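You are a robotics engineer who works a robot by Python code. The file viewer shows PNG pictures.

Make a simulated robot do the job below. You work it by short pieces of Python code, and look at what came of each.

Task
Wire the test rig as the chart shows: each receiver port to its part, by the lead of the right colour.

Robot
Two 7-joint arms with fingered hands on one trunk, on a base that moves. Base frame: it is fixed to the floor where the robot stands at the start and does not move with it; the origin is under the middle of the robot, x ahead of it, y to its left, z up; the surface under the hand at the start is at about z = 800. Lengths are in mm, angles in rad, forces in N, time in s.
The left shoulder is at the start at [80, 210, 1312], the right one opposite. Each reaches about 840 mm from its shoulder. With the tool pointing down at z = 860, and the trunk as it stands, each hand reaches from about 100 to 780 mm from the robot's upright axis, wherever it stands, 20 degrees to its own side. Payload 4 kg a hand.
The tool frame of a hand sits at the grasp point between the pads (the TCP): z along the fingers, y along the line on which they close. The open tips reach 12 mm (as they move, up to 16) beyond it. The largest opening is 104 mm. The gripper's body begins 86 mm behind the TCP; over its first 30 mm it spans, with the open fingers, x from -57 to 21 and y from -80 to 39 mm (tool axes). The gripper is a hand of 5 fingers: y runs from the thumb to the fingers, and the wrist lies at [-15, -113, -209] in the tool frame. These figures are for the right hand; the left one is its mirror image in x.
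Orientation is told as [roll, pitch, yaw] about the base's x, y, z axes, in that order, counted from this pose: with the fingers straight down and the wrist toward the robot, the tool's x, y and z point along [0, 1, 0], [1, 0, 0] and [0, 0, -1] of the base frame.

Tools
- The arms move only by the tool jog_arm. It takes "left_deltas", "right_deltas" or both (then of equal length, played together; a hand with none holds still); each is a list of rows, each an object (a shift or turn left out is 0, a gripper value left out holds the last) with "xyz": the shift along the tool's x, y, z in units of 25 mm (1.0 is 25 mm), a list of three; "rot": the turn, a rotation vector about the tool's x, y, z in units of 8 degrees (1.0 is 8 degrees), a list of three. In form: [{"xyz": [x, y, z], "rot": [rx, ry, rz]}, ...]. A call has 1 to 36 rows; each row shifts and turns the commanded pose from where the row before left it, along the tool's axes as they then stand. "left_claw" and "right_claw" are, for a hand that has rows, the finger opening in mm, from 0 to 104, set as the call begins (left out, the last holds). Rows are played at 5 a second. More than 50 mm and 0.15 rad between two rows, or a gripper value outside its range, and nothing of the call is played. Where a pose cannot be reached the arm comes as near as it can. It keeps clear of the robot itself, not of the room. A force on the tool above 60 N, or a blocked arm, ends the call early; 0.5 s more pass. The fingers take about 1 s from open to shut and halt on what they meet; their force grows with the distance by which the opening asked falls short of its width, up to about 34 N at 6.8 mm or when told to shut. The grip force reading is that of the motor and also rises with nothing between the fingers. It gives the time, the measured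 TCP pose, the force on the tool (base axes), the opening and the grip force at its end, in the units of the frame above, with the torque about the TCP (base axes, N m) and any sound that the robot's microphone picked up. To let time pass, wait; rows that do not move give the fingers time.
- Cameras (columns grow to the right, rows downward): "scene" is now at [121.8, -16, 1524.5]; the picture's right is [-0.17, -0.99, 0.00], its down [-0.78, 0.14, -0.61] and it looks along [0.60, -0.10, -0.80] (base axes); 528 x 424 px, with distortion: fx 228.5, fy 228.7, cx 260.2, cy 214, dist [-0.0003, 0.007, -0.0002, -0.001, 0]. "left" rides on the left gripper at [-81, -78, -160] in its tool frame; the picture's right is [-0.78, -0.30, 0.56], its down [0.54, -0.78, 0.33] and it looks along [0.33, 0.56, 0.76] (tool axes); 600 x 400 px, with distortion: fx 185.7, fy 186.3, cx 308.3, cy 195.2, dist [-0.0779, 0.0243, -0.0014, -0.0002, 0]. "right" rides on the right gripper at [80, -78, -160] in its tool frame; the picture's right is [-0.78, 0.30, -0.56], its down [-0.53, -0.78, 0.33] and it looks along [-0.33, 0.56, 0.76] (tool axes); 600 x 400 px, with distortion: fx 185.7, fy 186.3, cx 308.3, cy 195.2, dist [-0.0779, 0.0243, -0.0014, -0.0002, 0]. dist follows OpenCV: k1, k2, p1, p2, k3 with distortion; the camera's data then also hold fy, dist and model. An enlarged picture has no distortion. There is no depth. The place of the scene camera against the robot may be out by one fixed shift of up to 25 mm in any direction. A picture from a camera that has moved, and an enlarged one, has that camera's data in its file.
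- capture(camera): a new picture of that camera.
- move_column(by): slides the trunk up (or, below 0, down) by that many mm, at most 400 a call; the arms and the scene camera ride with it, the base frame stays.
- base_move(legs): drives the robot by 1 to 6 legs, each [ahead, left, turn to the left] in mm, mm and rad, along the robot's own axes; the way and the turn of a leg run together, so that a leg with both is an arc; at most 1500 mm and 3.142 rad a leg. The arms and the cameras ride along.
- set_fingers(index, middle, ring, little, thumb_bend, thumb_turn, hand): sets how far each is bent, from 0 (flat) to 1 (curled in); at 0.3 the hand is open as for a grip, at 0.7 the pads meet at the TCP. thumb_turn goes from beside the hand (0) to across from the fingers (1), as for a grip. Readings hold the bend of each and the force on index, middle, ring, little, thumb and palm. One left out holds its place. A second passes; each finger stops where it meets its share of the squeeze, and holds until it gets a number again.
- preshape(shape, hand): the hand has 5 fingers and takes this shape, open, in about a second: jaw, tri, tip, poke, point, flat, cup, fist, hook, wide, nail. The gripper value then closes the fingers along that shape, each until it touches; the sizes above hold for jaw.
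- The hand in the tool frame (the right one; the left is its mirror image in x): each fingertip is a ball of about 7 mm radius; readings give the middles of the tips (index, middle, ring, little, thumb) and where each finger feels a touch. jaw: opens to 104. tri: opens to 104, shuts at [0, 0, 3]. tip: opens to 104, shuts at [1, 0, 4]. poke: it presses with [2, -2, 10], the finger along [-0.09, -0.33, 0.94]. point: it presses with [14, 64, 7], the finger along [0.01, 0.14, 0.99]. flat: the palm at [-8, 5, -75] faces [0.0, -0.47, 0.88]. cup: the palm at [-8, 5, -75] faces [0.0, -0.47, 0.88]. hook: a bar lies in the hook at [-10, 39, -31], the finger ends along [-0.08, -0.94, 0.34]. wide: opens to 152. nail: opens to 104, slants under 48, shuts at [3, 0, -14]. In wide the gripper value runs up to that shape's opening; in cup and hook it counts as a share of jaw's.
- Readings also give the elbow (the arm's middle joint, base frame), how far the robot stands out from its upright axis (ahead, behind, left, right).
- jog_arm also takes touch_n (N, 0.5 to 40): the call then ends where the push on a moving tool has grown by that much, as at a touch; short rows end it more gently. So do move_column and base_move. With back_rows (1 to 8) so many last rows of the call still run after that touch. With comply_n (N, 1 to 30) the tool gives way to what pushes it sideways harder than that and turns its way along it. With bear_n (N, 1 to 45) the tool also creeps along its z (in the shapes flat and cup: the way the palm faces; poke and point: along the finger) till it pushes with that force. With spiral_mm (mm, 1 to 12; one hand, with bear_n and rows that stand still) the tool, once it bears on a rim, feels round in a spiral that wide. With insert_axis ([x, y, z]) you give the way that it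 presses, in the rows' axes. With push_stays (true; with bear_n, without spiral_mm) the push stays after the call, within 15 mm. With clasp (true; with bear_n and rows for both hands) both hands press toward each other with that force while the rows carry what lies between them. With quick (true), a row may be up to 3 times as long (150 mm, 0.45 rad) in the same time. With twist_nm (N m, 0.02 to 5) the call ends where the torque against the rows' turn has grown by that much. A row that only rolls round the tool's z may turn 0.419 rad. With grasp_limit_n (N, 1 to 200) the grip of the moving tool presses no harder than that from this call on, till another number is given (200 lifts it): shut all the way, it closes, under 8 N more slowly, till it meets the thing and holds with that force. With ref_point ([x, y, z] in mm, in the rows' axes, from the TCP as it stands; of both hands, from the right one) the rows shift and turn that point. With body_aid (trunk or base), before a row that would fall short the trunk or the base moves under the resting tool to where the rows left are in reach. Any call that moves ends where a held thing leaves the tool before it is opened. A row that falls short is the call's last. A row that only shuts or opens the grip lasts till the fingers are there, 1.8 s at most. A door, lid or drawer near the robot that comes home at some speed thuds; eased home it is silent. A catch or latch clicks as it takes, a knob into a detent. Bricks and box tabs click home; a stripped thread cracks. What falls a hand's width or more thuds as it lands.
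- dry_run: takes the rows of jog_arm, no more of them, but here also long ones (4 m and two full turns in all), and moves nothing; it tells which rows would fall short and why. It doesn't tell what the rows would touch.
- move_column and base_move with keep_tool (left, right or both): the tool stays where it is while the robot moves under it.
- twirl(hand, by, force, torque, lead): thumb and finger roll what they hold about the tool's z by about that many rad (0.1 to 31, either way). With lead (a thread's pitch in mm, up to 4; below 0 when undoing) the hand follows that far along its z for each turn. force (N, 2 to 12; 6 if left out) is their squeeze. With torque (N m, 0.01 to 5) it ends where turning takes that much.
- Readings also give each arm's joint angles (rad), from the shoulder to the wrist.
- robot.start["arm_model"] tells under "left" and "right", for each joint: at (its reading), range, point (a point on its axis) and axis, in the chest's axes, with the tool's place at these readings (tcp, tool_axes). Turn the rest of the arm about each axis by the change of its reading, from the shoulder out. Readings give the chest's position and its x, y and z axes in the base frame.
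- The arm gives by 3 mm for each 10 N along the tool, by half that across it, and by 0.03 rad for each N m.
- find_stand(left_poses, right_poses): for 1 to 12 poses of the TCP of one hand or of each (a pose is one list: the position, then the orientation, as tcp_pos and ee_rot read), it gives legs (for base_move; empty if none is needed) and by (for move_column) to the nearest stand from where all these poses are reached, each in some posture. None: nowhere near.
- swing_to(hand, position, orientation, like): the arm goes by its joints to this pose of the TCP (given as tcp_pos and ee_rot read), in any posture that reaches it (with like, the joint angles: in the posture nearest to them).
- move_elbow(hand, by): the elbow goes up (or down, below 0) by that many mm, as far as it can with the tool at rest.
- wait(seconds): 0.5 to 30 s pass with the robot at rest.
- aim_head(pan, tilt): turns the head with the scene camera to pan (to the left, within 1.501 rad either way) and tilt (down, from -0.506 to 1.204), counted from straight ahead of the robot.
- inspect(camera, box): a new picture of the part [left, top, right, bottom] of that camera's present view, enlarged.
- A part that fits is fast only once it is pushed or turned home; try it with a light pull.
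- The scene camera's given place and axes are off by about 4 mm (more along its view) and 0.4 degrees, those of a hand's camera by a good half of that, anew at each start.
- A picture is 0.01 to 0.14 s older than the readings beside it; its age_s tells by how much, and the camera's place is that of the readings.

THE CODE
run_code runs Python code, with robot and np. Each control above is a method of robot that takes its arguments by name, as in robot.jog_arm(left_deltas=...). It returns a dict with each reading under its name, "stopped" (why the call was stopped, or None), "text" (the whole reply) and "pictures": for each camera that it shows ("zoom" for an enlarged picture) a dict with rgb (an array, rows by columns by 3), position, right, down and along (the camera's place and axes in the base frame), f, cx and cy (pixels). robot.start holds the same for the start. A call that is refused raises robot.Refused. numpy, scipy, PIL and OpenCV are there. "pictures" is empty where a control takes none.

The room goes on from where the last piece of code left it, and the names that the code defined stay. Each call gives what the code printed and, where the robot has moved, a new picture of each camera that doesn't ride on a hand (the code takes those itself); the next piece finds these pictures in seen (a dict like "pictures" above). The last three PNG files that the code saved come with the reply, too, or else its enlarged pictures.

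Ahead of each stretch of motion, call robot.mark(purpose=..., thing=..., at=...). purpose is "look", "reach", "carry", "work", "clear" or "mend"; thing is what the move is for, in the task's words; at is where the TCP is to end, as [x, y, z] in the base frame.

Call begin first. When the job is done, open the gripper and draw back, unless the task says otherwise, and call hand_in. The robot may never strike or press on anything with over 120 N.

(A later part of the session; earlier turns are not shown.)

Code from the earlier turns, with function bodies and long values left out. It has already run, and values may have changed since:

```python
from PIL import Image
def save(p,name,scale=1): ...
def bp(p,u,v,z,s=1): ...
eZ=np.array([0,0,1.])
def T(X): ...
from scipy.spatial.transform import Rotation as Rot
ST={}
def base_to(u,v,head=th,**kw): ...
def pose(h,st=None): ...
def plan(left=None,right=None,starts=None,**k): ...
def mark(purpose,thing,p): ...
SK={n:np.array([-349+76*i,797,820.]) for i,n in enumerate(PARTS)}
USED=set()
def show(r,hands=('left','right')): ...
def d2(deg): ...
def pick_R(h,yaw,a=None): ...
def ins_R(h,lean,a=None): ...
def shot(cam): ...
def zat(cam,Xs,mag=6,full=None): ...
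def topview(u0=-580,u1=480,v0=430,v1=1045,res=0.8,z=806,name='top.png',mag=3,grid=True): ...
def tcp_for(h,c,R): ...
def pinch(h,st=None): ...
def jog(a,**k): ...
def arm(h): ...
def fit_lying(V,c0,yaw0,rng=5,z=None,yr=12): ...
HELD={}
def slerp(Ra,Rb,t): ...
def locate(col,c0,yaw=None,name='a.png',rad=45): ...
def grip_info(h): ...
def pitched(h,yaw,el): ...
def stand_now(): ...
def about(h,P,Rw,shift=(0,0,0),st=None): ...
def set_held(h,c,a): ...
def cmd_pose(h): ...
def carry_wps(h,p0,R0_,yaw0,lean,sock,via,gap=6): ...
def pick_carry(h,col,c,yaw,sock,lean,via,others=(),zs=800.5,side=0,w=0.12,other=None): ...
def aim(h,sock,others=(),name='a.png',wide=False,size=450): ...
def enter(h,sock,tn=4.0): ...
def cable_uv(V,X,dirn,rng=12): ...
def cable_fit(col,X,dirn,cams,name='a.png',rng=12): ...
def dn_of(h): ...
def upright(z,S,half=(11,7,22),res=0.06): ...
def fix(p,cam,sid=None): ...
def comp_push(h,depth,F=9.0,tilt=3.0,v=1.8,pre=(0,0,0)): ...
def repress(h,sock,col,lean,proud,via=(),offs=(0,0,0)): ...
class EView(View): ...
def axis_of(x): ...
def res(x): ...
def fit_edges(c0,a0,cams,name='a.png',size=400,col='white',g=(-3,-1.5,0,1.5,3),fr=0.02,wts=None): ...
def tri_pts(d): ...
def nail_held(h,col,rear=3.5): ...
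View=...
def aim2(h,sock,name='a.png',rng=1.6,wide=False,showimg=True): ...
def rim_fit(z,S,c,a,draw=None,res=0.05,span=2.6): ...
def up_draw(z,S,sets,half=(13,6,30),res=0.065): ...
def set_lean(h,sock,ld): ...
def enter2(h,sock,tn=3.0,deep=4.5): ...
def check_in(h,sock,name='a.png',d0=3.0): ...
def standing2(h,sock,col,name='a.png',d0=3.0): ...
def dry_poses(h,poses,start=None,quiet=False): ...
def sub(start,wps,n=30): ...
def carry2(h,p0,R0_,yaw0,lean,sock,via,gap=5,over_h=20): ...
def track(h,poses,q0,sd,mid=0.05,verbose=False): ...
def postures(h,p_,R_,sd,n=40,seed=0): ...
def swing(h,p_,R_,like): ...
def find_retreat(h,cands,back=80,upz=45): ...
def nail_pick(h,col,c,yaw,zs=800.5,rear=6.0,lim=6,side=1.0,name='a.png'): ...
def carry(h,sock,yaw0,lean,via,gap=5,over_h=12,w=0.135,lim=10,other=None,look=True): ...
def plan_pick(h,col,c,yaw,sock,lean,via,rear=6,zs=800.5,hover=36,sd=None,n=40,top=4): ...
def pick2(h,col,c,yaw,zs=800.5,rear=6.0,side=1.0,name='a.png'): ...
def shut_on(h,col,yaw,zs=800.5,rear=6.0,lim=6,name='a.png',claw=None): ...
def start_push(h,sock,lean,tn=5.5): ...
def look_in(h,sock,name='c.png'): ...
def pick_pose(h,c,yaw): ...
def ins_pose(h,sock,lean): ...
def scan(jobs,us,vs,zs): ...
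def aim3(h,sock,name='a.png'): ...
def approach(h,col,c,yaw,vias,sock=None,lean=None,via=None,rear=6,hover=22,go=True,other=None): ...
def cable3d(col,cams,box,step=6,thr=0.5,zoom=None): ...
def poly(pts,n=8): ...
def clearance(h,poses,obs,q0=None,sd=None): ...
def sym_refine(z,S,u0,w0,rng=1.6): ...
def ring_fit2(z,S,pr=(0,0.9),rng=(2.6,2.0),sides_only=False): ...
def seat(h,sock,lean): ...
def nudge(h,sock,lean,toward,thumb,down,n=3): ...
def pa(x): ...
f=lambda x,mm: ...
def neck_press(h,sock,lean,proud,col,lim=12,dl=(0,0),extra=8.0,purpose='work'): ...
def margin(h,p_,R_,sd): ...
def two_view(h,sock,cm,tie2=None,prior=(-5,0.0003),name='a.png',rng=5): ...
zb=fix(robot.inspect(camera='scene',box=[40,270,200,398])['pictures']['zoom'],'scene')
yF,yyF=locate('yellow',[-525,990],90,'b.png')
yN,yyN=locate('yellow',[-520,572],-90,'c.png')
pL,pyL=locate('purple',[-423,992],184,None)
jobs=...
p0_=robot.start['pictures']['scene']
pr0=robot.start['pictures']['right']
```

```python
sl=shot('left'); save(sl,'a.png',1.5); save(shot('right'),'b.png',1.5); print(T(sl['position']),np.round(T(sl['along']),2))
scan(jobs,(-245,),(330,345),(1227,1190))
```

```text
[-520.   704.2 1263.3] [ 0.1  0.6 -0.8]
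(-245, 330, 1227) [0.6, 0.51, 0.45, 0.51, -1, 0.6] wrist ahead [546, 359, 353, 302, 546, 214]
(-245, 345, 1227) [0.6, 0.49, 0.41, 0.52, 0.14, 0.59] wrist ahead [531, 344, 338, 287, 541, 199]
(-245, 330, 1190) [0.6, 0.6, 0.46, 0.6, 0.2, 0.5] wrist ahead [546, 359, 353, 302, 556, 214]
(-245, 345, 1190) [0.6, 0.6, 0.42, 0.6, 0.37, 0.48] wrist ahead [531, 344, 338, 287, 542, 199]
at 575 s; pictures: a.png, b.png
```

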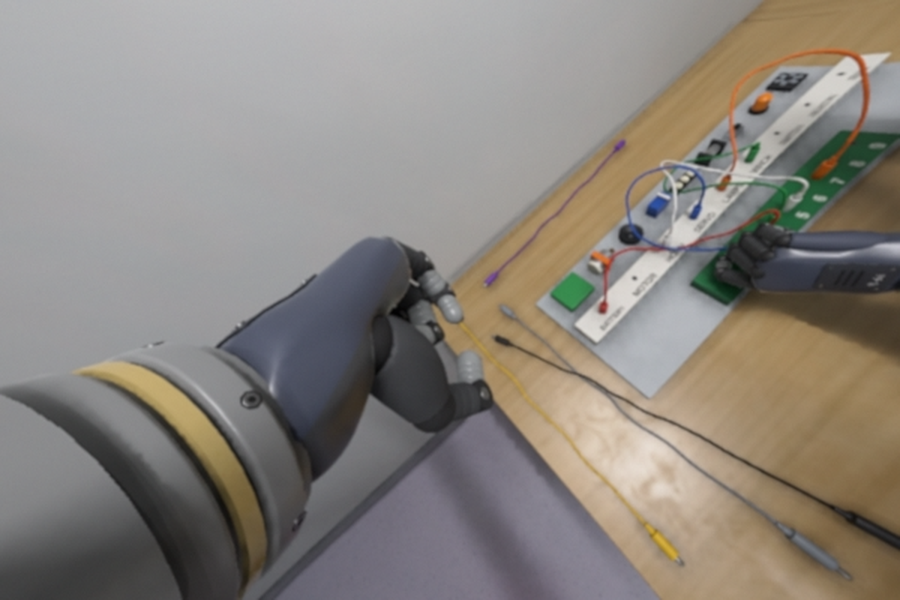

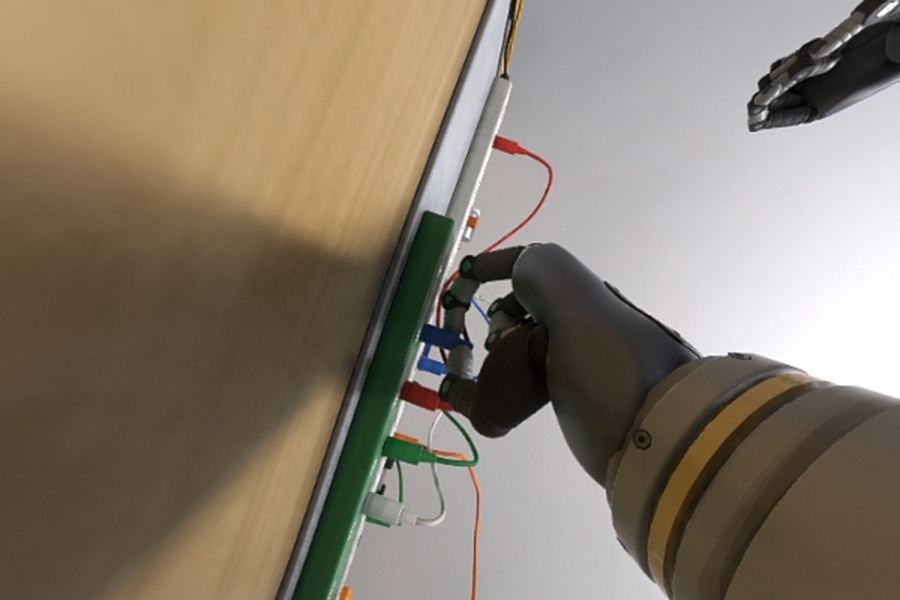

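```python
def nail_spheres(h,open_=False):
    o=5 if open_ else 0; m=7 if open_ else 0
    S=[(4,9+o,-13.5,7),(3.5,18+o,-17,8),(3,28+o,-22,10),(3,36+o,-31,9),(3,43+o,-45,11),(3,40+o*.6,-62,12),(3,-13-o,-15,7),(2,-25-o,-18,8.5),(0,-38-o,-22,10),(0,-41-o*.6,-36,11),(0,-42,-50,13),(0,-40,-70,21),
       (-11,0,-36+m,9),(-11,12,-34+m*.6,9),(-11,26,-36,10),(-8,-3,-56+m,7),(4,35,-75,16),(2,5,-88,21),(-15,-45,-120,36),(-15,-80,-165,44),(80,-78,-166,20),(55,-88,-180,10)]
    S=np.array(S,float); S[:,0]*=1 if h=='right' else -1; return S
def plug_clear(h,sock,lean,filled=None,hts=((22,3.5,False),(30,0,True))):
    R_=ins_R(h,lean); out=[]
    for ht,back,op in hts:
        Sp=nail_spheres(h,op); p_=tcp_for(h,SK[sock]+[0,0,ht]+back*d2(lean)+1.5*R_[:,1],R_); C=Sp[:,:3]@R_.T+p_; best=(99,None,None)
        for k in (filled or USED):
            if k==sock: continue
            for zz,rr in ((10,6),(16,6),(21,5.5),(27,3.8),(32,3)):
                D=np.linalg.norm(C-(SK[k]+[0,0,zz]),axis=1)-Sp[:,3]-rr
                if D.min()<best[0]: best=(round(float(D.min()),1),k,int(D.argmin()))
        out.append(best)
    return out
print(USED)
for A in (60,55):
    ANG=A
    for lean in (180,190,200,205,210,215,220,230): print(A,lean,plug_clear('right','P6',lean))
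ANG=60.0; print('check',plug_clear('right','P2',240),plug_clear('left','P3',-117))
```

```text
{'P3', 'P7', 'SERVO', 'P2', 'LAMPS', 'P5', 'P4', 'WINCH', 'HORN', 'BATTERY'}
60 180 [(5.6, 'P4', 17), (14.1, 'P4', 17)]
60 190 [(5.2, 'P4', 17), (13.7, 'P4', 17)]
60 200 [(7.5, 'P4', 16), (15.4, 'P4', 16)]
60 205 [(4.2, 'P4', 16), (12.7, 'P4', 16)]
60 210 [(2.2, 'P4', 16), (10.9, 'P4', 16)]
60 215 [(2.0, 'P4', 16), (10.4, 'P4', 16)]
60 220 [(3.6, 'P4', 16), (11.1, 'P4', 16)]
60 230 [(-1.6, 'P5', 3), (5.6, 'P5', 2)]
55 180 [(11.7, 'P4', 17), (20.3, 'P4', 17)]
55 190 [(11.2, 'P4', 17), (19.8, 'P4', 17)]
55 200 [(12.4, 'P4', 16), (20.5, 'P4', 16)]
55 205 [(9.4, 'P4', 16), (17.9, 'P4', 16)]
55 210 [(7.5, 'P4', 16), (16.2, 'P4', 16)]
55 215 [(7.0, 'P4', 16), (14.9, 'P5', 2)]
55 220 [(5.0, 'P5', 2), (12.0, 'P5', 2)]
55 230 [(-0.8, 'P5', 3), (5.9, 'P5', 2)]
check [(13.4, 'P3', 7), (10.8, 'P3', 7)] [(-6.8, 'P2', 9), (-0.1, 'P2', 9)]
at 575 s; pictures: none, as the robot has not moved
```

```python
ANG=58.0; h='right'; Rm=pose(h)[1]; Rp=pick_R(h,pyL); ar=None
for back,upz,m1 in ((55,45,[-190,700,990]),(45,45,[-185,710,990]),(40,40,[-200,720,990])):
    ar,end=find_retreat(h,[[(np.array(m1,float),slerp(Rm,Rp,0.2),32),(np.array([-225,790,1065.]),slerp(Rm,Rp,0.65),40),(np.array([-265,900,1060.]),Rp,40)]],back=back,upz=upz)
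    if ar: break
print(back,len(ar['right_deltas'])); mark('clear','blue lead in port 2',end[0]); r=jog(ar,right_claw=21); arm(h)
save(zat('scene',[[-160,800,860]],3.5),'b.png',1.3)
if not r['stopped'] and 'pop' not in r['text']:
    mark('reach','purple lead',[-395,930,1020]); r=base_to(-242,340)
    if not r['stopped']: r=robot.move_column(by=-35); show(r); print(stand_now())
```

```text
55 26
t 581.0 stopped: None
  right T [-265.3  901.2 1055.3] rot [0.553, 0.012, -0.192] F [ 0.2 -0.6  0. ] w 21.6 gf 0.1
  right q [-0.05, 1.14, -0.88, 1.26, 0.64, -1.23, 1.11] elbow [  96.3  664.2 1089.2]
leg [ 29.1 129.6] -0.002308729295160794
t 582.9 stopped: None
  left T [-658.9  819.6 1086.8] rot [-0.263, 0.005, -0.614] F [0.2 0.1 0. ] w 21.8 gf 0.1
  right T [-397.5  931.  1056. ] rot [0.55, 0.009, -0.192] F [ 0.7  1.  -1. ] w 21.6 gf 0.1
base [-248.2  347.8    0. ] -15.126085791453734
t 584.0 stopped: None
  left T [-658.2  819.2 1052.1] rot [-0.263, 0.003, -0.614] F [0.  0.2 0.1] w 21.8 gf 0.0
  right T [-396.9  930.  1020.8] rot [0.55, 0.007, -0.192] F [ 0.6  0.8 -0.1] w 21.6 gf 0.0
(np.float64(-251.54437228040362), np.float64(347.2303198278343), np.float64(1194.8), np.float64(-0.3260857914537322))
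at 584 s; pictures: scene, b.png
```

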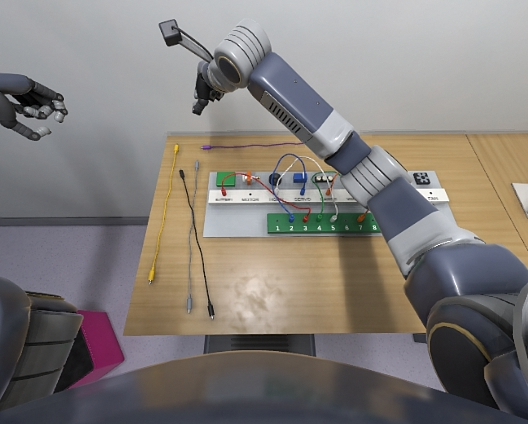

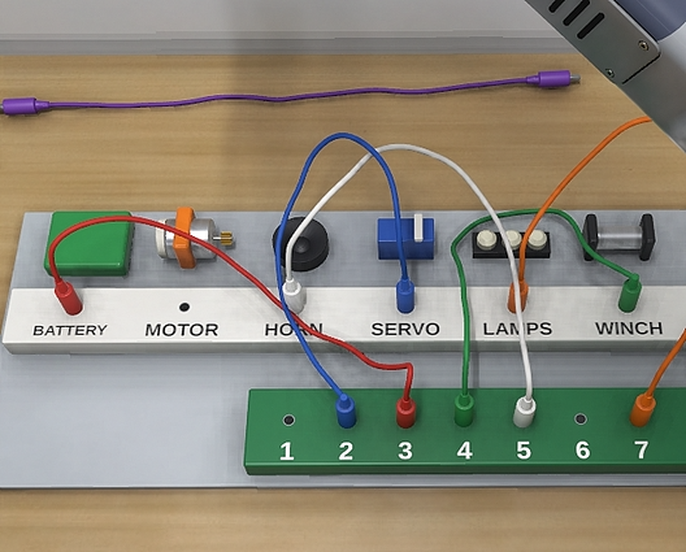

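```python
h='right'; pL,pyL=locate('purple',pL,pyL,None)
viaP6=[([-400,975,900],0.0,-3),([-310,870,1025],0.1,-20),([-245,738,1030],0.4,-45),([-110,700,1010],0.8,-75),([-22,712,960],1,-90,30),([-8,715,900],1,-90,24)]
ok=approach(h,'purple',pL,pyL,[],'P6',205,viaP6)
y2=pick2(h,'purple',pL,pyL,rear=7.0) if ok else None; print(y2)
```

```text
purple at [-421.8  993.3  806.8] yaw 183.6 score 0.50
 approach rows 10
 carry rows 30
t 586.5 stopped: None
  right T [-421.4  994.1  818.2] rot [0.558, 0.003, -0.2] F [ 0.4  0.  -0.1] w 21.6 gf 0.0
  right q [-0.27, 1.01, -0.88, 0.57, 0.68, -0.59, 0.86] elbow [ -88.1  666.7 1022.8]
  off target [-0.2  0.5  0.9]
  hand camera [-424.7  993.7  806.7] 183.6 score 0.41 pinch [-416.1  994.2  831.7]
 down: pinch [-417.8  995.7  808.2] [0.1, 0.1, 0.0, 0.1, 0.0, 0.1] None
 on table: pinch [-418.2  995.4  808.3] [1.9, 0.0, 0.1, 0.0, 1.0, 0.0] [[-3.4, 20.7, -8.3], None, None, None, [-2.0, -21.0, -8.1]]
 shut: pinch [-417.9  995.5  807.9]
 grip right: w 8.0 f [5.7, 0.0, 0.3, 0.0, 5.4, 0.1] sep 21.5 | idx tip[  3.1   8.7 -14. ] al 1.7 dn 1.9 y -2.9 ang 33 | thb tip[  3.3 -12.6 -16.7] al 1.2 dn 4.1 y 4.2 ang 44
  held: rear 6.9 yaw off 0.8 score 0.53
183.61440894733482
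at 590 s; pictures: scene, c.png, a.png
```

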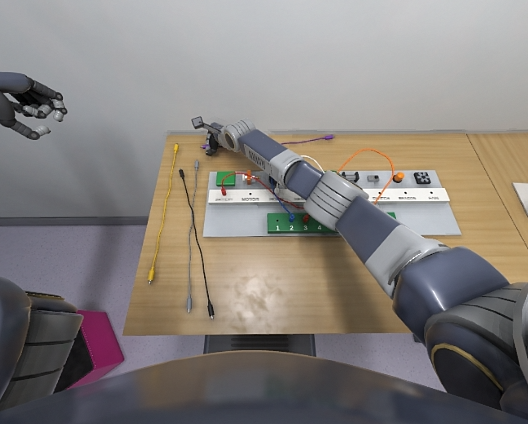

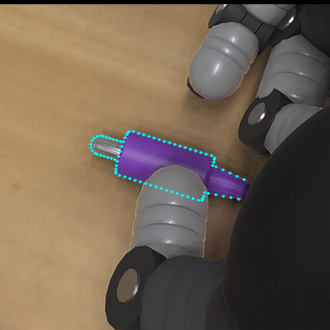

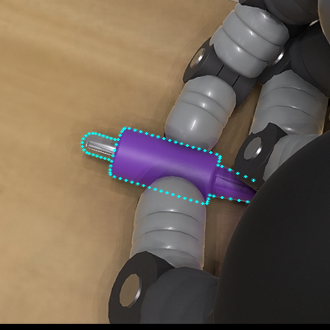

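```python
viaP6=[([-400,975,900],0.0,-3),([-310,870,1025],0.1,-20),([-245,738,1030],0.4,-45),([-110,690,1005],0.8,-75),([-22,688,955],1,-90,30),([-8,708,900],1,-90,24)]
ok=carry(h,'P6',y2,205,viaP6,gap=7,lim=7); print(ST['right_finger forces']); save(zat('scene',[[-40,860,860]],3),'b.png',1.3); save(shot(h),'c.png',1.3)
```

```text
rows 29
t 596.1 stopped: None
  right T [  3.2 720.9 853.8] rot [-1.01, 0.005, 0.176] F [-0.2  1.1  0.6] w 6.3 gf 3.7
 grip right: w 6.3 f [3.0, 0.1, 0.0, 0.0, 3.1, 0.0] sep 21.3 | idx tip[  3.1   8.7 -14. ] al 1.0 dn 2.1 y -3.9 ang 28 | thb tip[  3.2 -12.6 -14.5] al -1.1 dn 2.4 y 6.3 ang 21
  right q [0.6, 1.27, -2.56, 2.14, -0.06, -1.92, 1.25] elbow [ 137.   658.9 1120.7]
  off target [0.8 0.3 0.9]
  tie [ 0.6 -0.5 -0.2] score 0.63
  fit along,side,lean [-1.  -1.8 -0.5] score 0.64 | rim lean -7.8 score 0.60 dz -0.2
  tip - socket: side -1.5 depth -2.7 up 9.2; lever 27.8
[3.0, 0.1, 0.0, 0.0, 3.1, 0.0]
at 596 s; pictures: scene, a.png, b.png, c.png
```

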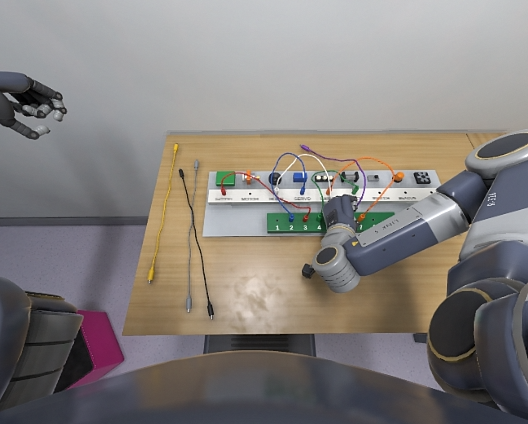

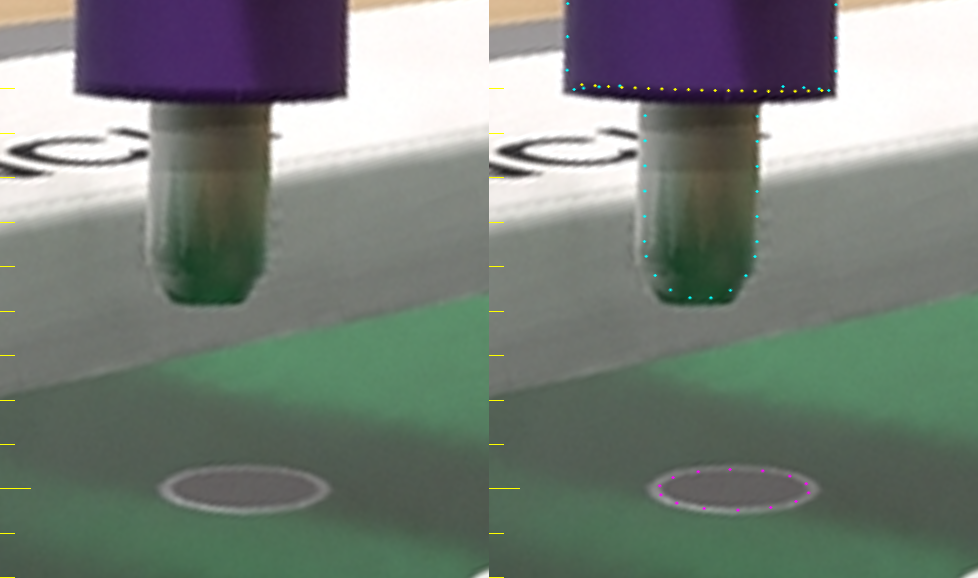

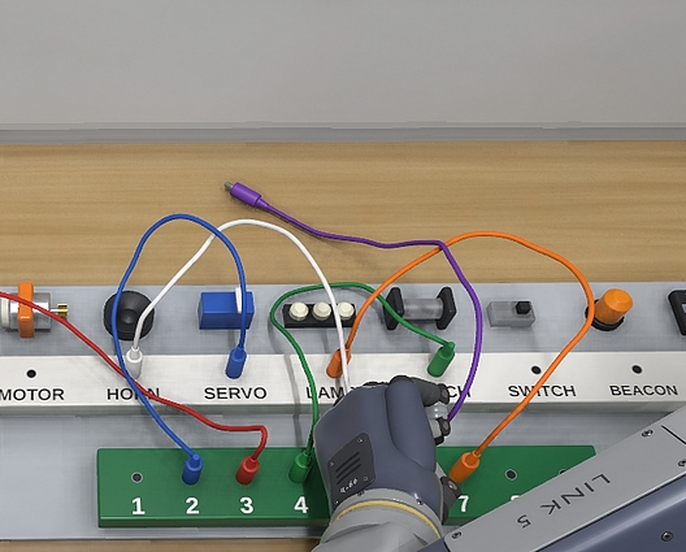

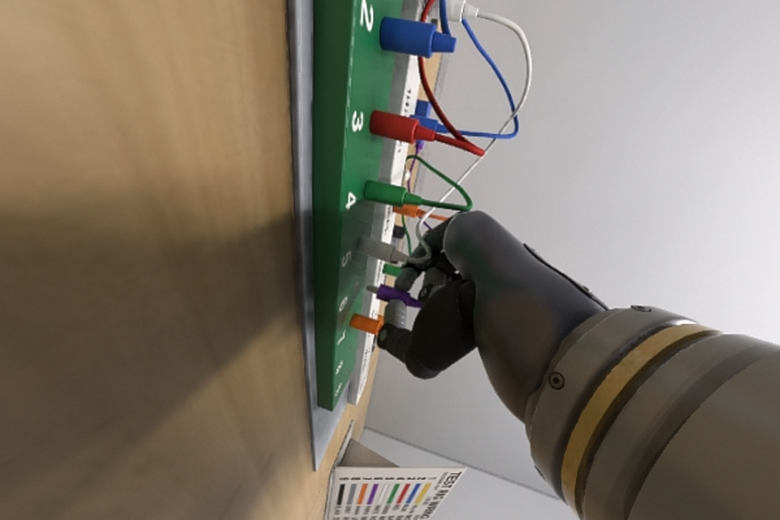

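```python
h='right'; set_lean(h,'P6',-6.0); H=HELD[h]; H['off']=H['off']-[0,0,0.5]; p,Rm=pose(h)
ok=dry_poses(h,[(p+[2,1,-8],Rm),(p+[0,0,-14],Rm),about(h,pinch(h),Rot.from_rotvec(np.cross(eZ,d2(295))*np.radians(3)).as_matrix(),[0,0,-20]),(p+[3,1.5,0],Rm),(p+[-45,-22,40],Rm)])
if ok: r=enter2(h,'P6',tn=3.0); pr=look_in(h,'P6'); arm(h)
```

```text
tip - socket: side -1.5 depth -2.2 up 9.1; lever 27.5
 dry: every row is in reach
t 598.7 stopped: stopped in row 9 (right hand): the force on the tool changed by as much as was asked; the commanded pose now lies on the row's line, as far along as the tool got
  right T [  3.7 719.3 842.8] rot [-1.01, 0.004, 0.174] F [-0.1  1.8  2.2] w 5.9 gf 6.5
 grip right: w 5.9 f [5.7, 0.1, 0.0, 0.1, 4.7, 0.1] sep 21.9 | idx tip[  3.7   9.2 -12.4] al 0.3 dn 1.3 y -4.2 ang 17 | thb tip[  3.2 -12.6 -14.5] al -0.6 dn 1.5 y 5.5 ang 15
  in by 2.4, moved [  0.4  -1.6 -11. ] planned [  0.7  -1.3 -13.1]
  seen: proud 6.9 side -0.4 pin leans 1.8 score 0.60
  right q [0.67, 1.2, -2.56, 2.1, -0.16, -1.9, 1.18] elbow [ 151.6  642.2 1100.8]
at 599 s; pictures: scene, c.png
```

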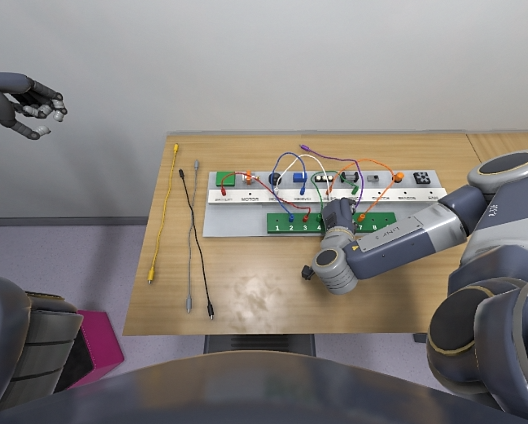

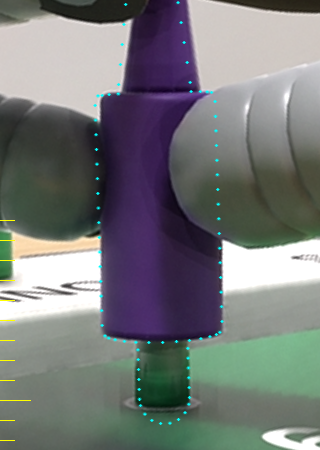

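```python
print(seat('right','P6',205)); arm('right'); save(shot('right'),'b.png',1.3)
```

```text
t 600.2 stopped: stopped in row 5 (right hand): the force on the tool changed by as much as was asked; the commanded pose now lies on the row's line, as far along as the tool got
  right T [  4.6 721.  840.4] rot [-1.012, -0.021, 0.175] F [ 0.6  1.3 -0.7] w 5.7 gf 10.3
 grip right: w 5.7 f [9.7, 0.0, 0.0, 0.0, 8.7, 0.0] sep 21.7 | idx tip[  3.7   9.2 -12.4] al 1.9 dn 1.0 y -3.9 ang 15 | thb tip[  2.7 -12.3 -14.8] al 2.9 dn 2.4 y 5.3 ang 25
  down 2.3999999999999773
  seen: proud 5.4 side 0.6 pin leans 0.9 score 0.62
t 602.1 stopped: None
  right T [  6.1 721.3 851.5] rot [-1.015, -0.008, 0.176] F [-0.9  0.7 -0.4] w 18.1 gf 0.0
  off [-0.4  0.9  1.4] [0.0, 0.0, 0.0, 0.0, 0.0, 0.1]
t 605.2 stopped: None
  right T [  5.1 723.1 846.7] rot [-1.013, -0.042, 0.176] F [ 0.3  4.  19.6] w 1.7 gf 11.6
  ! heard: snap
 grip right: w 1.7 f [20.5, 0.0, 0.0, 0.0, 10.2, 0.0] sep 16.3 | idx tip[  4.5   5.1 -14. ] al 2.6 dn -0.9 y -3.3 ang -16 | thb tip[ -0.2 -10.4 -16.2] al 3.0 dn -1.0 y 5.7 ang -10
  down 4.7999999999999545
True
  right q [0.91, 1.06, -2.53, 2.09, -0.42, -1.82, 0.96] elbow [ 183.8  579.5 1064.8]
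at 606 s; pictures: scene, c.png, a.png, b.png
```

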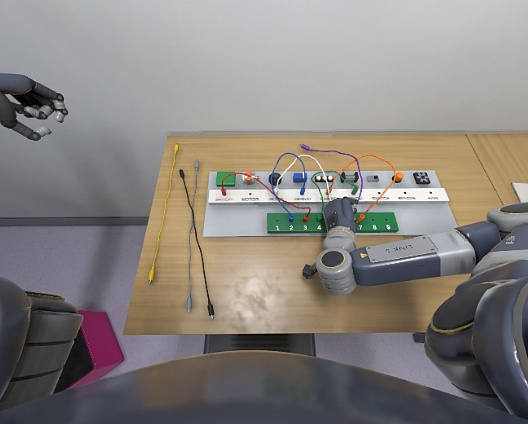

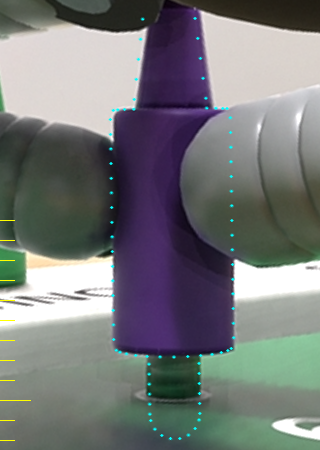

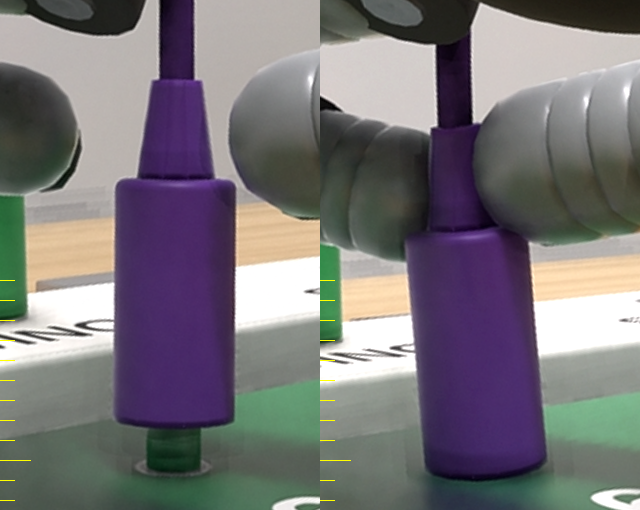

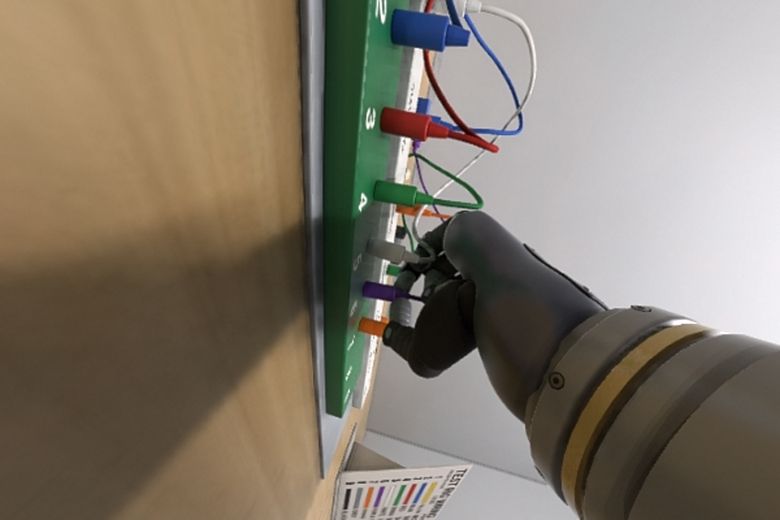

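```python
h='right'; Rm=pose(h)[1]; Rp=pitched(h,160,-10); ar=None
for back,upz,m1,m2 in ((22,45,[-25,700,975],[-150,800,1060]),(18,45,[-15,712,975],[-150,820,1060]),(15,40,[-5,725,975],[-120,820,1060])):
    ar,end=find_retreat(h,[[(np.array(m1,float),slerp(Rm,Rp,0.12),28),(np.array(m2,float),slerp(Rm,Rp,0.65),40),(np.array([-280,920,1050.]),Rp,40)]],back=back,upz=upz)
    if ar: break
print(back,len(ar['right_deltas'])); mark('clear','purple lead in port 6',end[0]); r=jog(ar,right_claw=21); arm(h)
if not r['stopped'] and 'pop' not in r['text']:
    mark('reach','purple lead',[-100,915,1075]); r=base_to(-62,338)
    if not r['stopped']: r=robot.move_column(by=25); show(r); print(stand_now())
topview(-560,320,640,1060,0.65)
```

```text
22 23
t 614.7 stopped: None
  right T [-279.6  920.9 1049.3] rot [0.382, 0.006, -0.605] F [0.8 0.5 0. ] w 22.0 gf 0.1
  right q [-0.88, 1.01, 0.56, 1.52, -0.63, -1.6, 0.55] elbow [-229.8  573.  1022.3]
leg [  -9.3 -186. ] 0.005691270704839213
t 617.0 stopped: None
  left T [-474.7  808.9 1052.3] rot [-0.266, 0.005, -0.61] F [-0.6 -0.4  0.4] w 21.8 gf 0.0
  right T [ -95.5  909.7 1047.8] rot [0.381, 0.005, -0.604] F [-0.5  0.5 -0.3] w 22.0 gf 0.1
base [-61.3 334.9   0. ] -14.725015334862157
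t 618.1 stopped: None
  left T [-475.6  807.2 1075.8] rot [-0.266, 0.005, -0.61] F [ 0.9 -0.6 -0.1] w 21.8 gf 0.0
  right T [ -95.8  909.9 1073.3] rot [0.379, 0.003, -0.603] F [-0.2 -0.7 -0.1] w 22.0 gf 0.1
(np.float64(-68.6765000149688), np.float64(337.83131492770735), np.float64(1217.2), np.float64(0.07498466513784444))
at 619 s; pictures: scene, top.png
```

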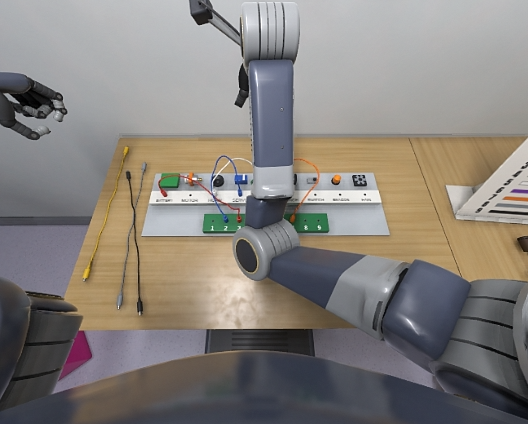

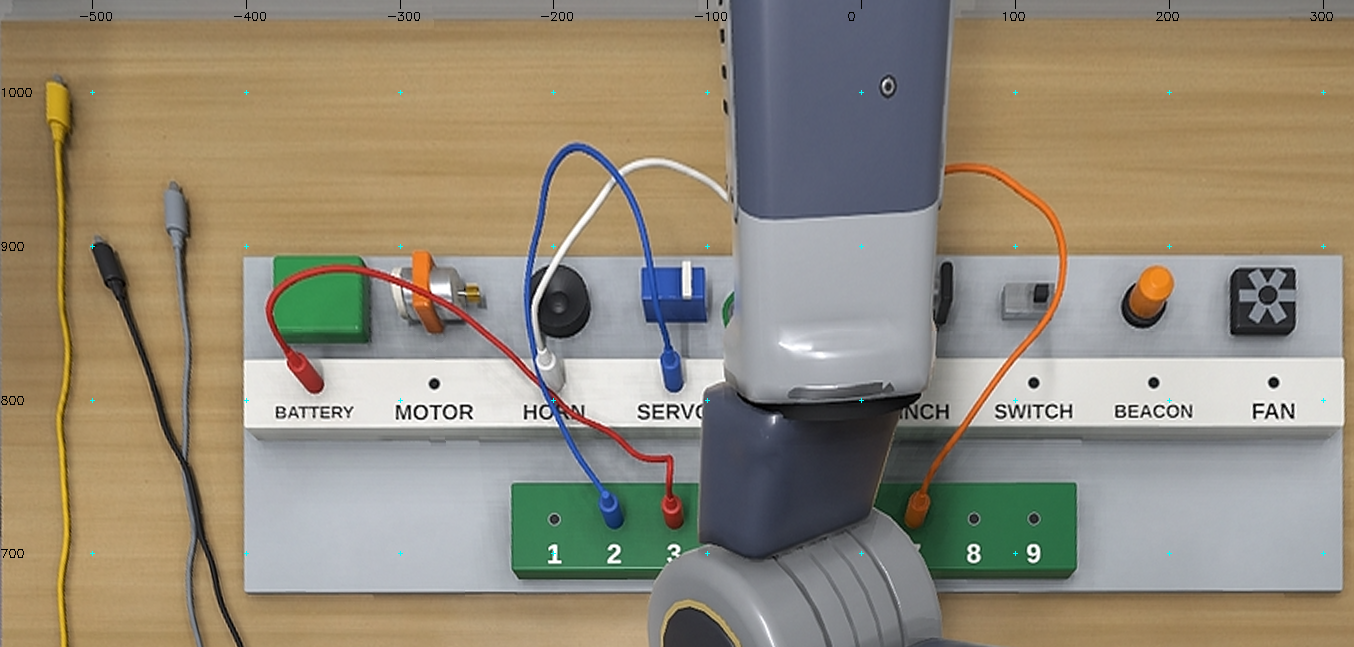

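```python
save(shot('right'),'a.png',1.5); save(zat('left',[[-40,830,850]],2.5),'b.png',1.5)
```

```text
at 619 s; pictures: a.png, b.png
```

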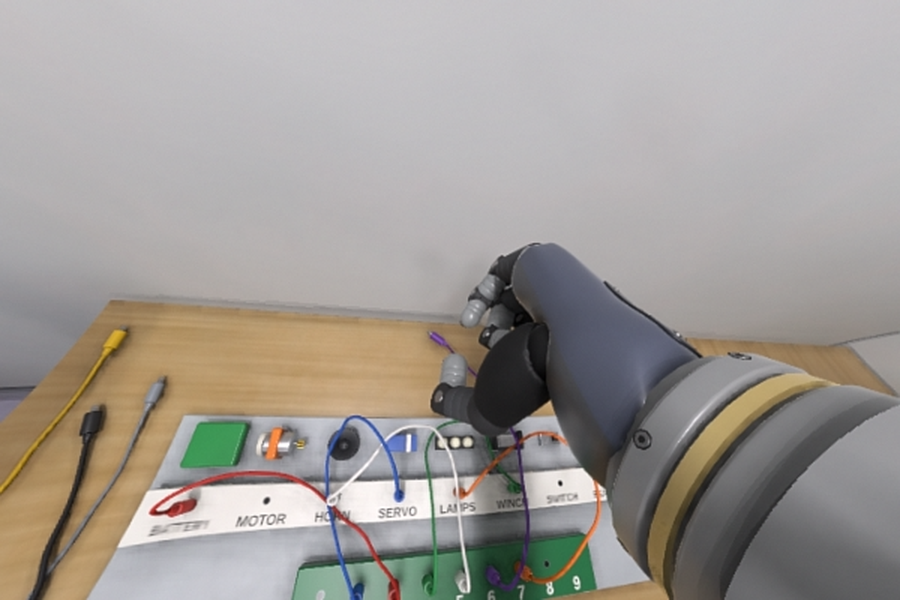

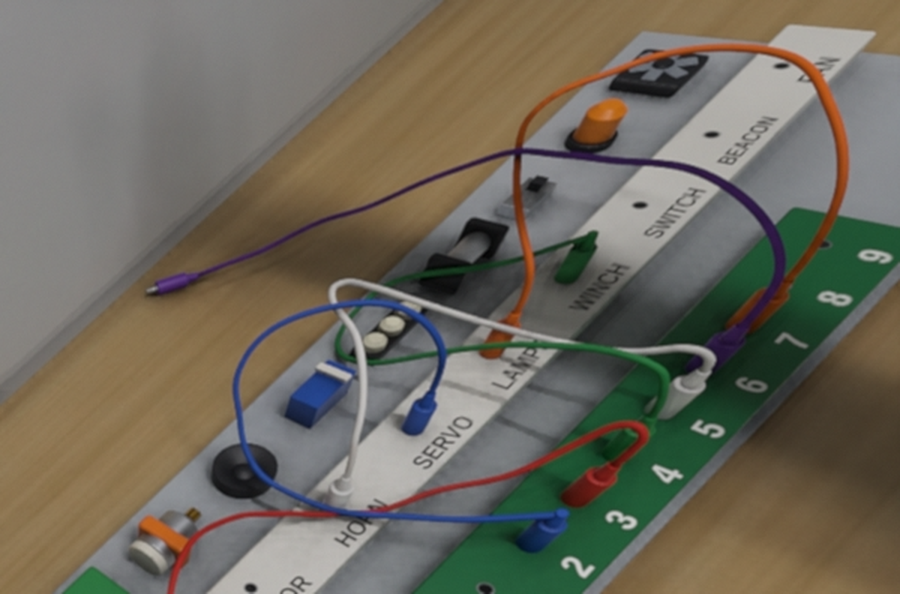

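```python
sr=fix(shot('right'),'right'); g=T(bp(sr,440,340,806.7,1.5)); V=View(zat('right',[g],6),'purple'); pR,pyR,sc=fit_lying(V,g,130,6.7,z=806.7,yr=24); print(pR,pyR,sc); Image.fromarray(V.overlay(pR,d2(pyR),330,50)).save('a.png')
ANG=60.0; h='right'
viaB=[([-50,985,900],0.08,0),([40,930,1010],0.42,0),([150,880,1010],0.8,-8),([190,820,975],0.95,-50),([186,795,910],1,-88,28)]
for lean in (270,):
    hv,R,out=plan_pick(h,'purple',pR,pyR,'BEACON',lean,viaB,n=30,top=4)
    ok=approach(h,'purple',pR,pyR,[],'BEACON',lean,viaB,go=False); print(ok)
```

```text
[ -71.8 1021.8  806.7] 145.60418506787107 0.4884933397594302
  m 0.20 [-0.07, 0.79, -0.71, 0.89, -0.07, -0.92, 1.58] elbow [140. 619. 996.] -> [1.43, -0.03, -0.81, 1.69, 1.11, -1.41, -2.63] [121. 399. 918.] far 1.3
  carry rows 33
 approach rows 12
 carry rows 33
True
at 619 s; pictures: scene, a.png
```

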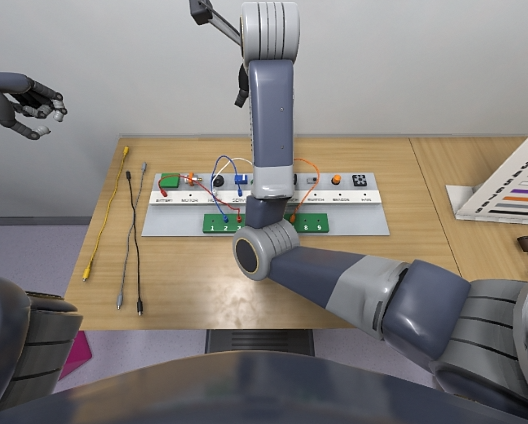

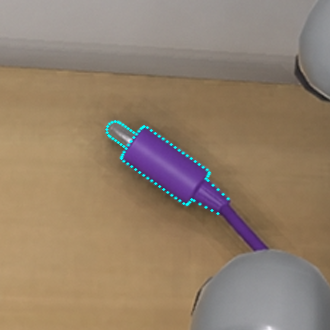

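```python
h='right'; yh=138
ok=approach(h,'purple',pR,yh,[],'BEACON',270,viaB); print(ST['right_finger forces'])
if ok:
    V=View(zat(h,[pR],5),'purple'); c2,y2,sc=fit_lying(V,pR,pyR,5,z=806.7,yr=6); print(c2,y2,sc); Image.fromarray(V.overlay(c2,d2(y2),330,60)).save('c.png')
    yh=y2-6; R=pick_R(h,yh); g=c2-6*d2(y2)+0.5*R[:,1]; g[2]=809.5; mark('reach','purple lead',tcp_for(h,g,R))
    r=jog(plan(right=[(tcp_for(h,g+[0,0,11],R),R,9),(tcp_for(h,g,R),R,4.5)],sm=1)); print(pinch(h),r['right_finger forces'],r.get('right_touch'))
    ok=max(r['right_finger forces'])<3 and shut_on(h,'purple',yh,rear=6); print(ok)
```

```text
approach rows 12
 carry rows 34
t 621.9 stopped: None
  right T [ -73.1 1020.4  816.7] rot [0.524, -0.001, -0.991] F [-0.1 -0.4  0.4] w 22.0 gf 0.1
  right q [-0.7, 0.8, 0.65, 0.79, -0.87, -0.76, 1.36] elbow [  6.  563.7 996.7]
  off target [-2.3 -0.9 -0.4]
[0.0, 0.0, 0.0, 0.0, 0.0, 0.0]
[ -72.  1024.4  806.7] 145.67739944376171 0.42516764868882556
t 623.1 stopped: None
  right T [ -68.2 1026.6  795.6] rot [0.527, 0.004, -0.969] F [ 0.5 -0.9  0.6] w 22.0 gf 0.0
[ -64.6 1023.2  809.3] [0.0, 0.0, 0.0, 0.0, 0.1, 0.0] None
 on table: pinch [ -66.4 1023.2  808.3] [0.8, 0.0, 0.1, 0.1, 0.3, 0.1] [[-3.2, 20.3, -8.4], None, None, None, None]
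 shut: pinch [ -65.6 1023.3  807.3]
 grip right: w 7.1 f [6.7, 0.0, 0.1, 0.0, 7.5, 0.0] sep 21.4 | idx tip[  3.8   8.4 -14. ] al 0.1 dn 1.6 y -3.5 ang 25 | thb tip[  3.1 -13.  -14.6] al 1.5 dn 2.5 y 4.7 ang 28
  held: rear 7.2 yaw off 6.8 score 0.52
True
at 625 s; pictures: scene, c.png, a.png
```

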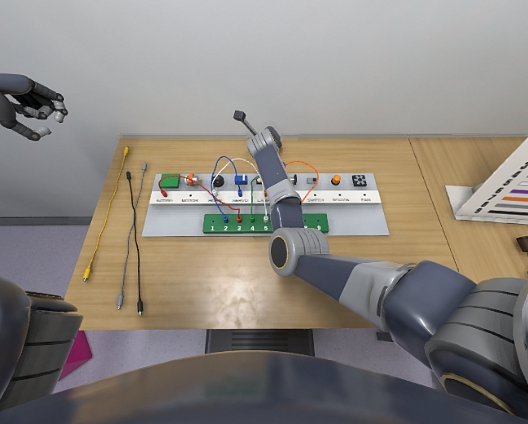

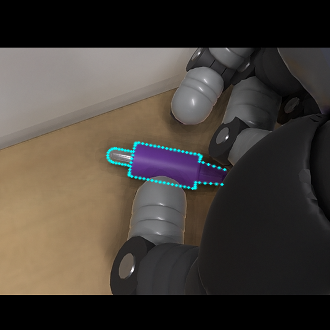

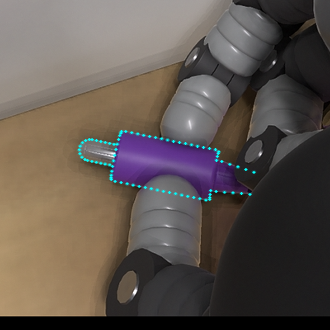

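```python
ok=carry(h,'BEACON',yh,270,viaB,gap=6,lim=7,w=0.14); save(zat('scene',[[110,800,860]],3),'b.png',1.3); save(shot(h),'c.png',1.3)
```

```text
rows 33
t 632.5 stopped: None
  right T [182.7 813.  854.1] rot [-1.039, 0.002, 1.318] F [ 0.1  0.  -0.8] w 4.9 gf 3.3
 grip right: w 4.9 f [3.8, 0.1, 0.1, 0.0, 3.7, 0.1] sep 22.1 | idx tip[  3.8   9.  -13.2] al 0.3 dn 1.0 y -5.1 ang 11 | thb tip[  3.8 -13.1 -13.6] al -0.4 dn 0.9 y 5.9 ang 9
  right q [1.04, -0.02, -0.44, 1.71, 1.11, -1.4, -2.59] elbow [130.1 394.6 918.1]
  off target [0.3 0.5 1.4]
  tie [0.7 0.3 1.2] score 0.60
  fit along,side,lean [-1.7  0.8  3.1] score 0.61 | rim lean -4.9 score 0.51 dz 0.3
  tip - socket: side 2.4 depth -2.0 up 9.3; lever 27.6
at 634 s; pictures: scene, a.png, b.png, c.png
```

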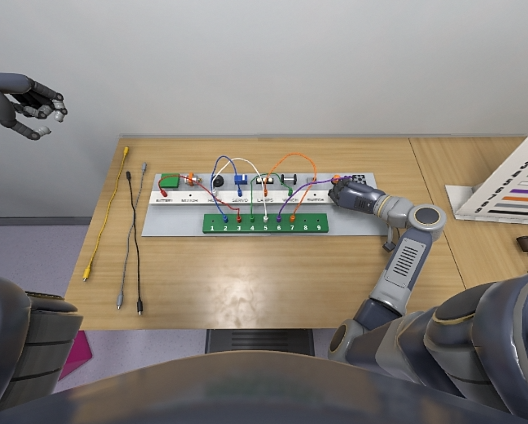

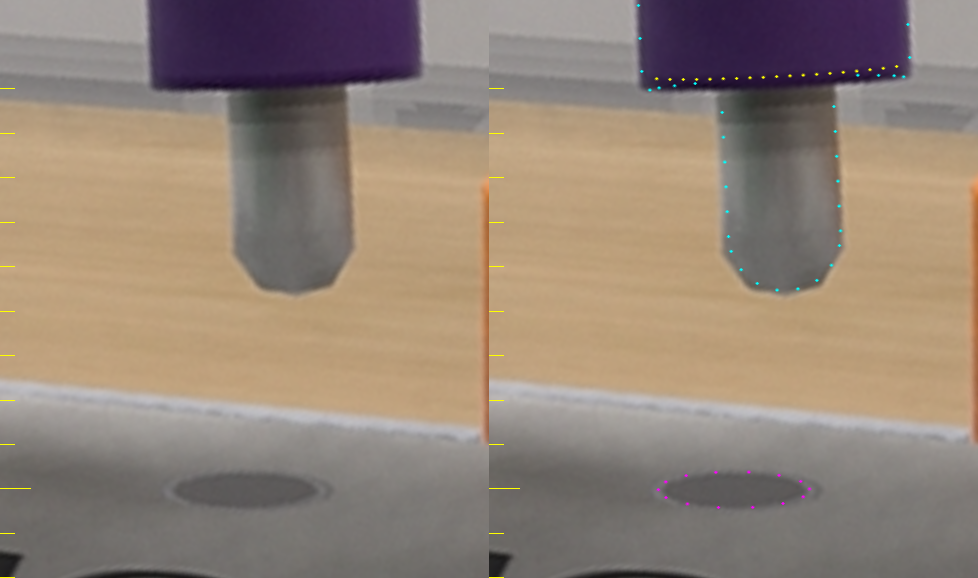

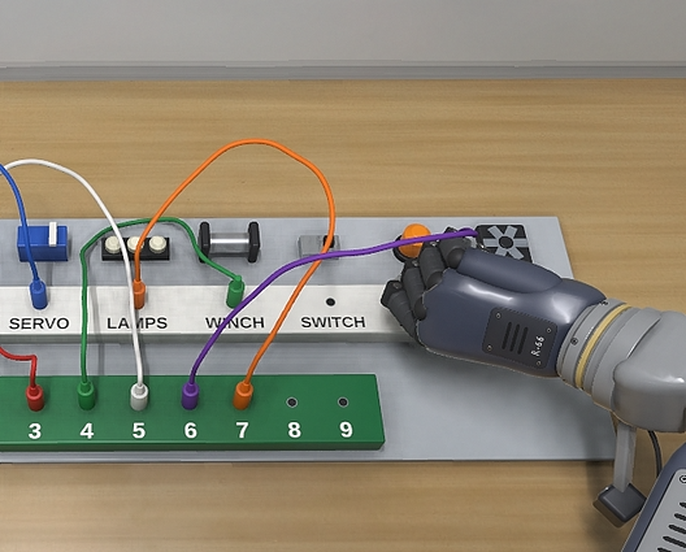

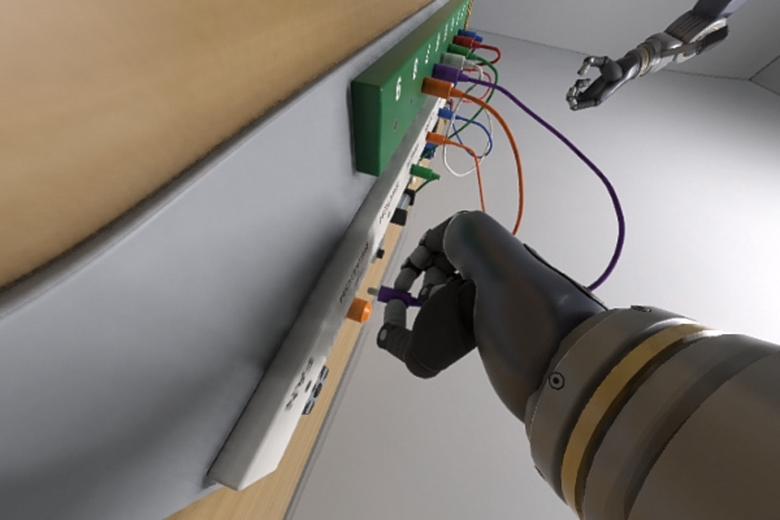

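```python
h='right'; HELD[h]['off']=HELD[h]['off']-0.15*HELD[h]['e'][0]; r=enter2(h,'BEACON',tn=3.0); pr=look_in(h,'BEACON')
```

```text
t 636.1 stopped: None
  right T [181.3 812.  842.3] rot [-1.027, -0.045, 1.318] F [-1.1  0.7  2.5] w 5.6 gf 6.9
 grip right: w 5.6 f [6.2, 0.1, 0.0, 0.0, 5.5, 0.1] sep 22.5 | idx tip[  3.8   9.  -13.2] al -0.3 dn 0.5 y -5.0 ang 6 | thb tip[  1.9 -13.3 -15.5] al 1.2 dn 2.8 y 6.6 ang 23
  in by 2.5, moved [ -1.4  -1.  -11.8] planned [ -0.9  -0.6 -13.9]
  seen: proud 5.9 side -0.5 pin leans 0.5 score 0.60
at 636 s; pictures: scene, c.png
```

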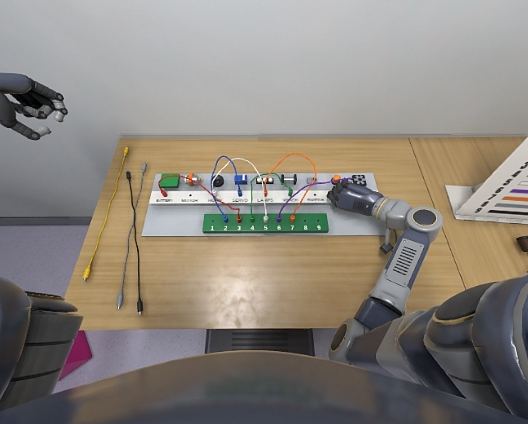

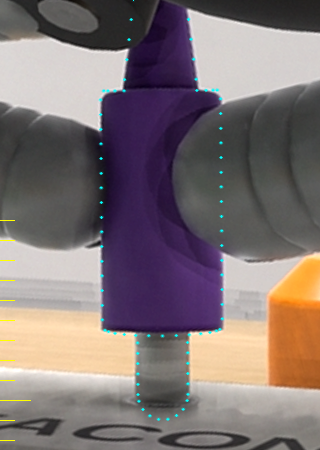

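```python
def neck_press(h,sock,lean,proud,col,lim=12,dl=(0,0),extra=8.5,purpose='work',tn=15):
    S=SK[sock]; Ri=ins_R(h,lean); pn=S+[0,0,proud+24+6.5]+(1.2+dl[0])*Ri[:,1]+dl[1]*d2(lean); st=cmd_pose(h); p,Rm=pose(h); tg=tcp_for(h,pn,Ri)
    mark(purpose,'%s lead into %s'%(col,sock),tg-[0,0,proud])
    r=jog(plan(**{h:[(p+[0,0,0.6],Rm,0.5),(0.5*(p+tg),Ri,7),(tg,Ri,7)]},starts={h:st},sm=1),**{h+'_claw':18}); d=pn-pinch(h); print('  off',d,ST[h+'_finger forces'])
    z=zat(h,[S+[0,0,16]],6); im0=upright(z,S,(16,5,46),0.1); d=np.clip(d*0.5,-1.5,1.5)
    a=comp_push(h,proud+extra,F=6,tilt=1.5,v=2.4,pre=0.9*d2(lean)); a[h+'_deltas']=[{'xyz':(pose(h)[1].T@d/25).tolist()},{},{}]+a[h+'_deltas']; z0=pose(h)[0][2]
    r=jog(a,**{h+'_claw':0},grasp_limit_n=lim,touch_n=tn); grip_info(h); print('  down',z0-pose(h)[0][2])
    z=zat(h,[S+[0,0,16]],6); Image.fromarray(np.hstack([im0,upright(z,S,(16,5,46),0.1)])).save('a.png'); return r
print(seat('right','BEACON',270)); arm('right'); save(zat('scene',[[110,800,860]],3),'b.png',1.3)
```

```text
t 637.6 stopped: stopped in row 5 (right hand): the force on the tool changed by as much as was asked; the commanded pose now lies on the row's line, as far along as the tool got
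  right T [181.7 811.4 838.7] rot [-1.026, -0.077, 1.318] F [ 0.  -0.5  2.9] w 5.3 gf 9.3
 grip right: w 5.3 f [10.5, 0.0, 0.0, 0.0, 9.5, 0.1] sep 23.5 | idx tip[  4.8   9.8 -12.3] al -0.2 dn 1.1 y -5.4 ang 12 | thb tip[  1.9 -13.3 -15.5] al 2.0 dn 2.3 y 6.2 ang 20
  down 3.599999999999909
  seen: proud 3.8 side -1.0 pin leans -0.6 score 0.64
t 639.9 stopped: None
  right T [181.5 815.7 851.9] rot [-1.047, -0.006, 1.309] F [-0.3  0.1 -0.4] w 18.0 gf 0.1
  off [ 0.9 -0.7 -0.1] [0.1, 0.1, 0.0, 0.1, 0.0, 0.0]
t 643.2 stopped: stopped in row 10 (right hand): the force on the tool changed by as much as was asked; the commanded pose now lies on the row's line, as far along as the tool got
  right T [182.5 815.7 848.6] rot [-1.05, -0.03, 1.314] F [-1.5  1.7  2.8] w 1.8 gf 12.1
  ! heard: snap
 grip right: w 1.8 f [11.9, 0.0, 0.0, 0.0, 10.2, 0.0] sep 15.7 | idx tip[  4.1   5.7 -13.4] al 2.3 dn -0.3 y -2.7 ang -6 | thb tip[  2.4  -9.7 -15.7] al 3.4 dn 0.6 y 4.7 ang 7
  down 3.2999999999999545
True
  right q [1.03, -0.02, -0.43, 1.66, 1.15, -1.38, -2.62] elbow [132.3 394.5 917.9]
at 643 s; pictures: scene, c.png, a.png, b.png
```

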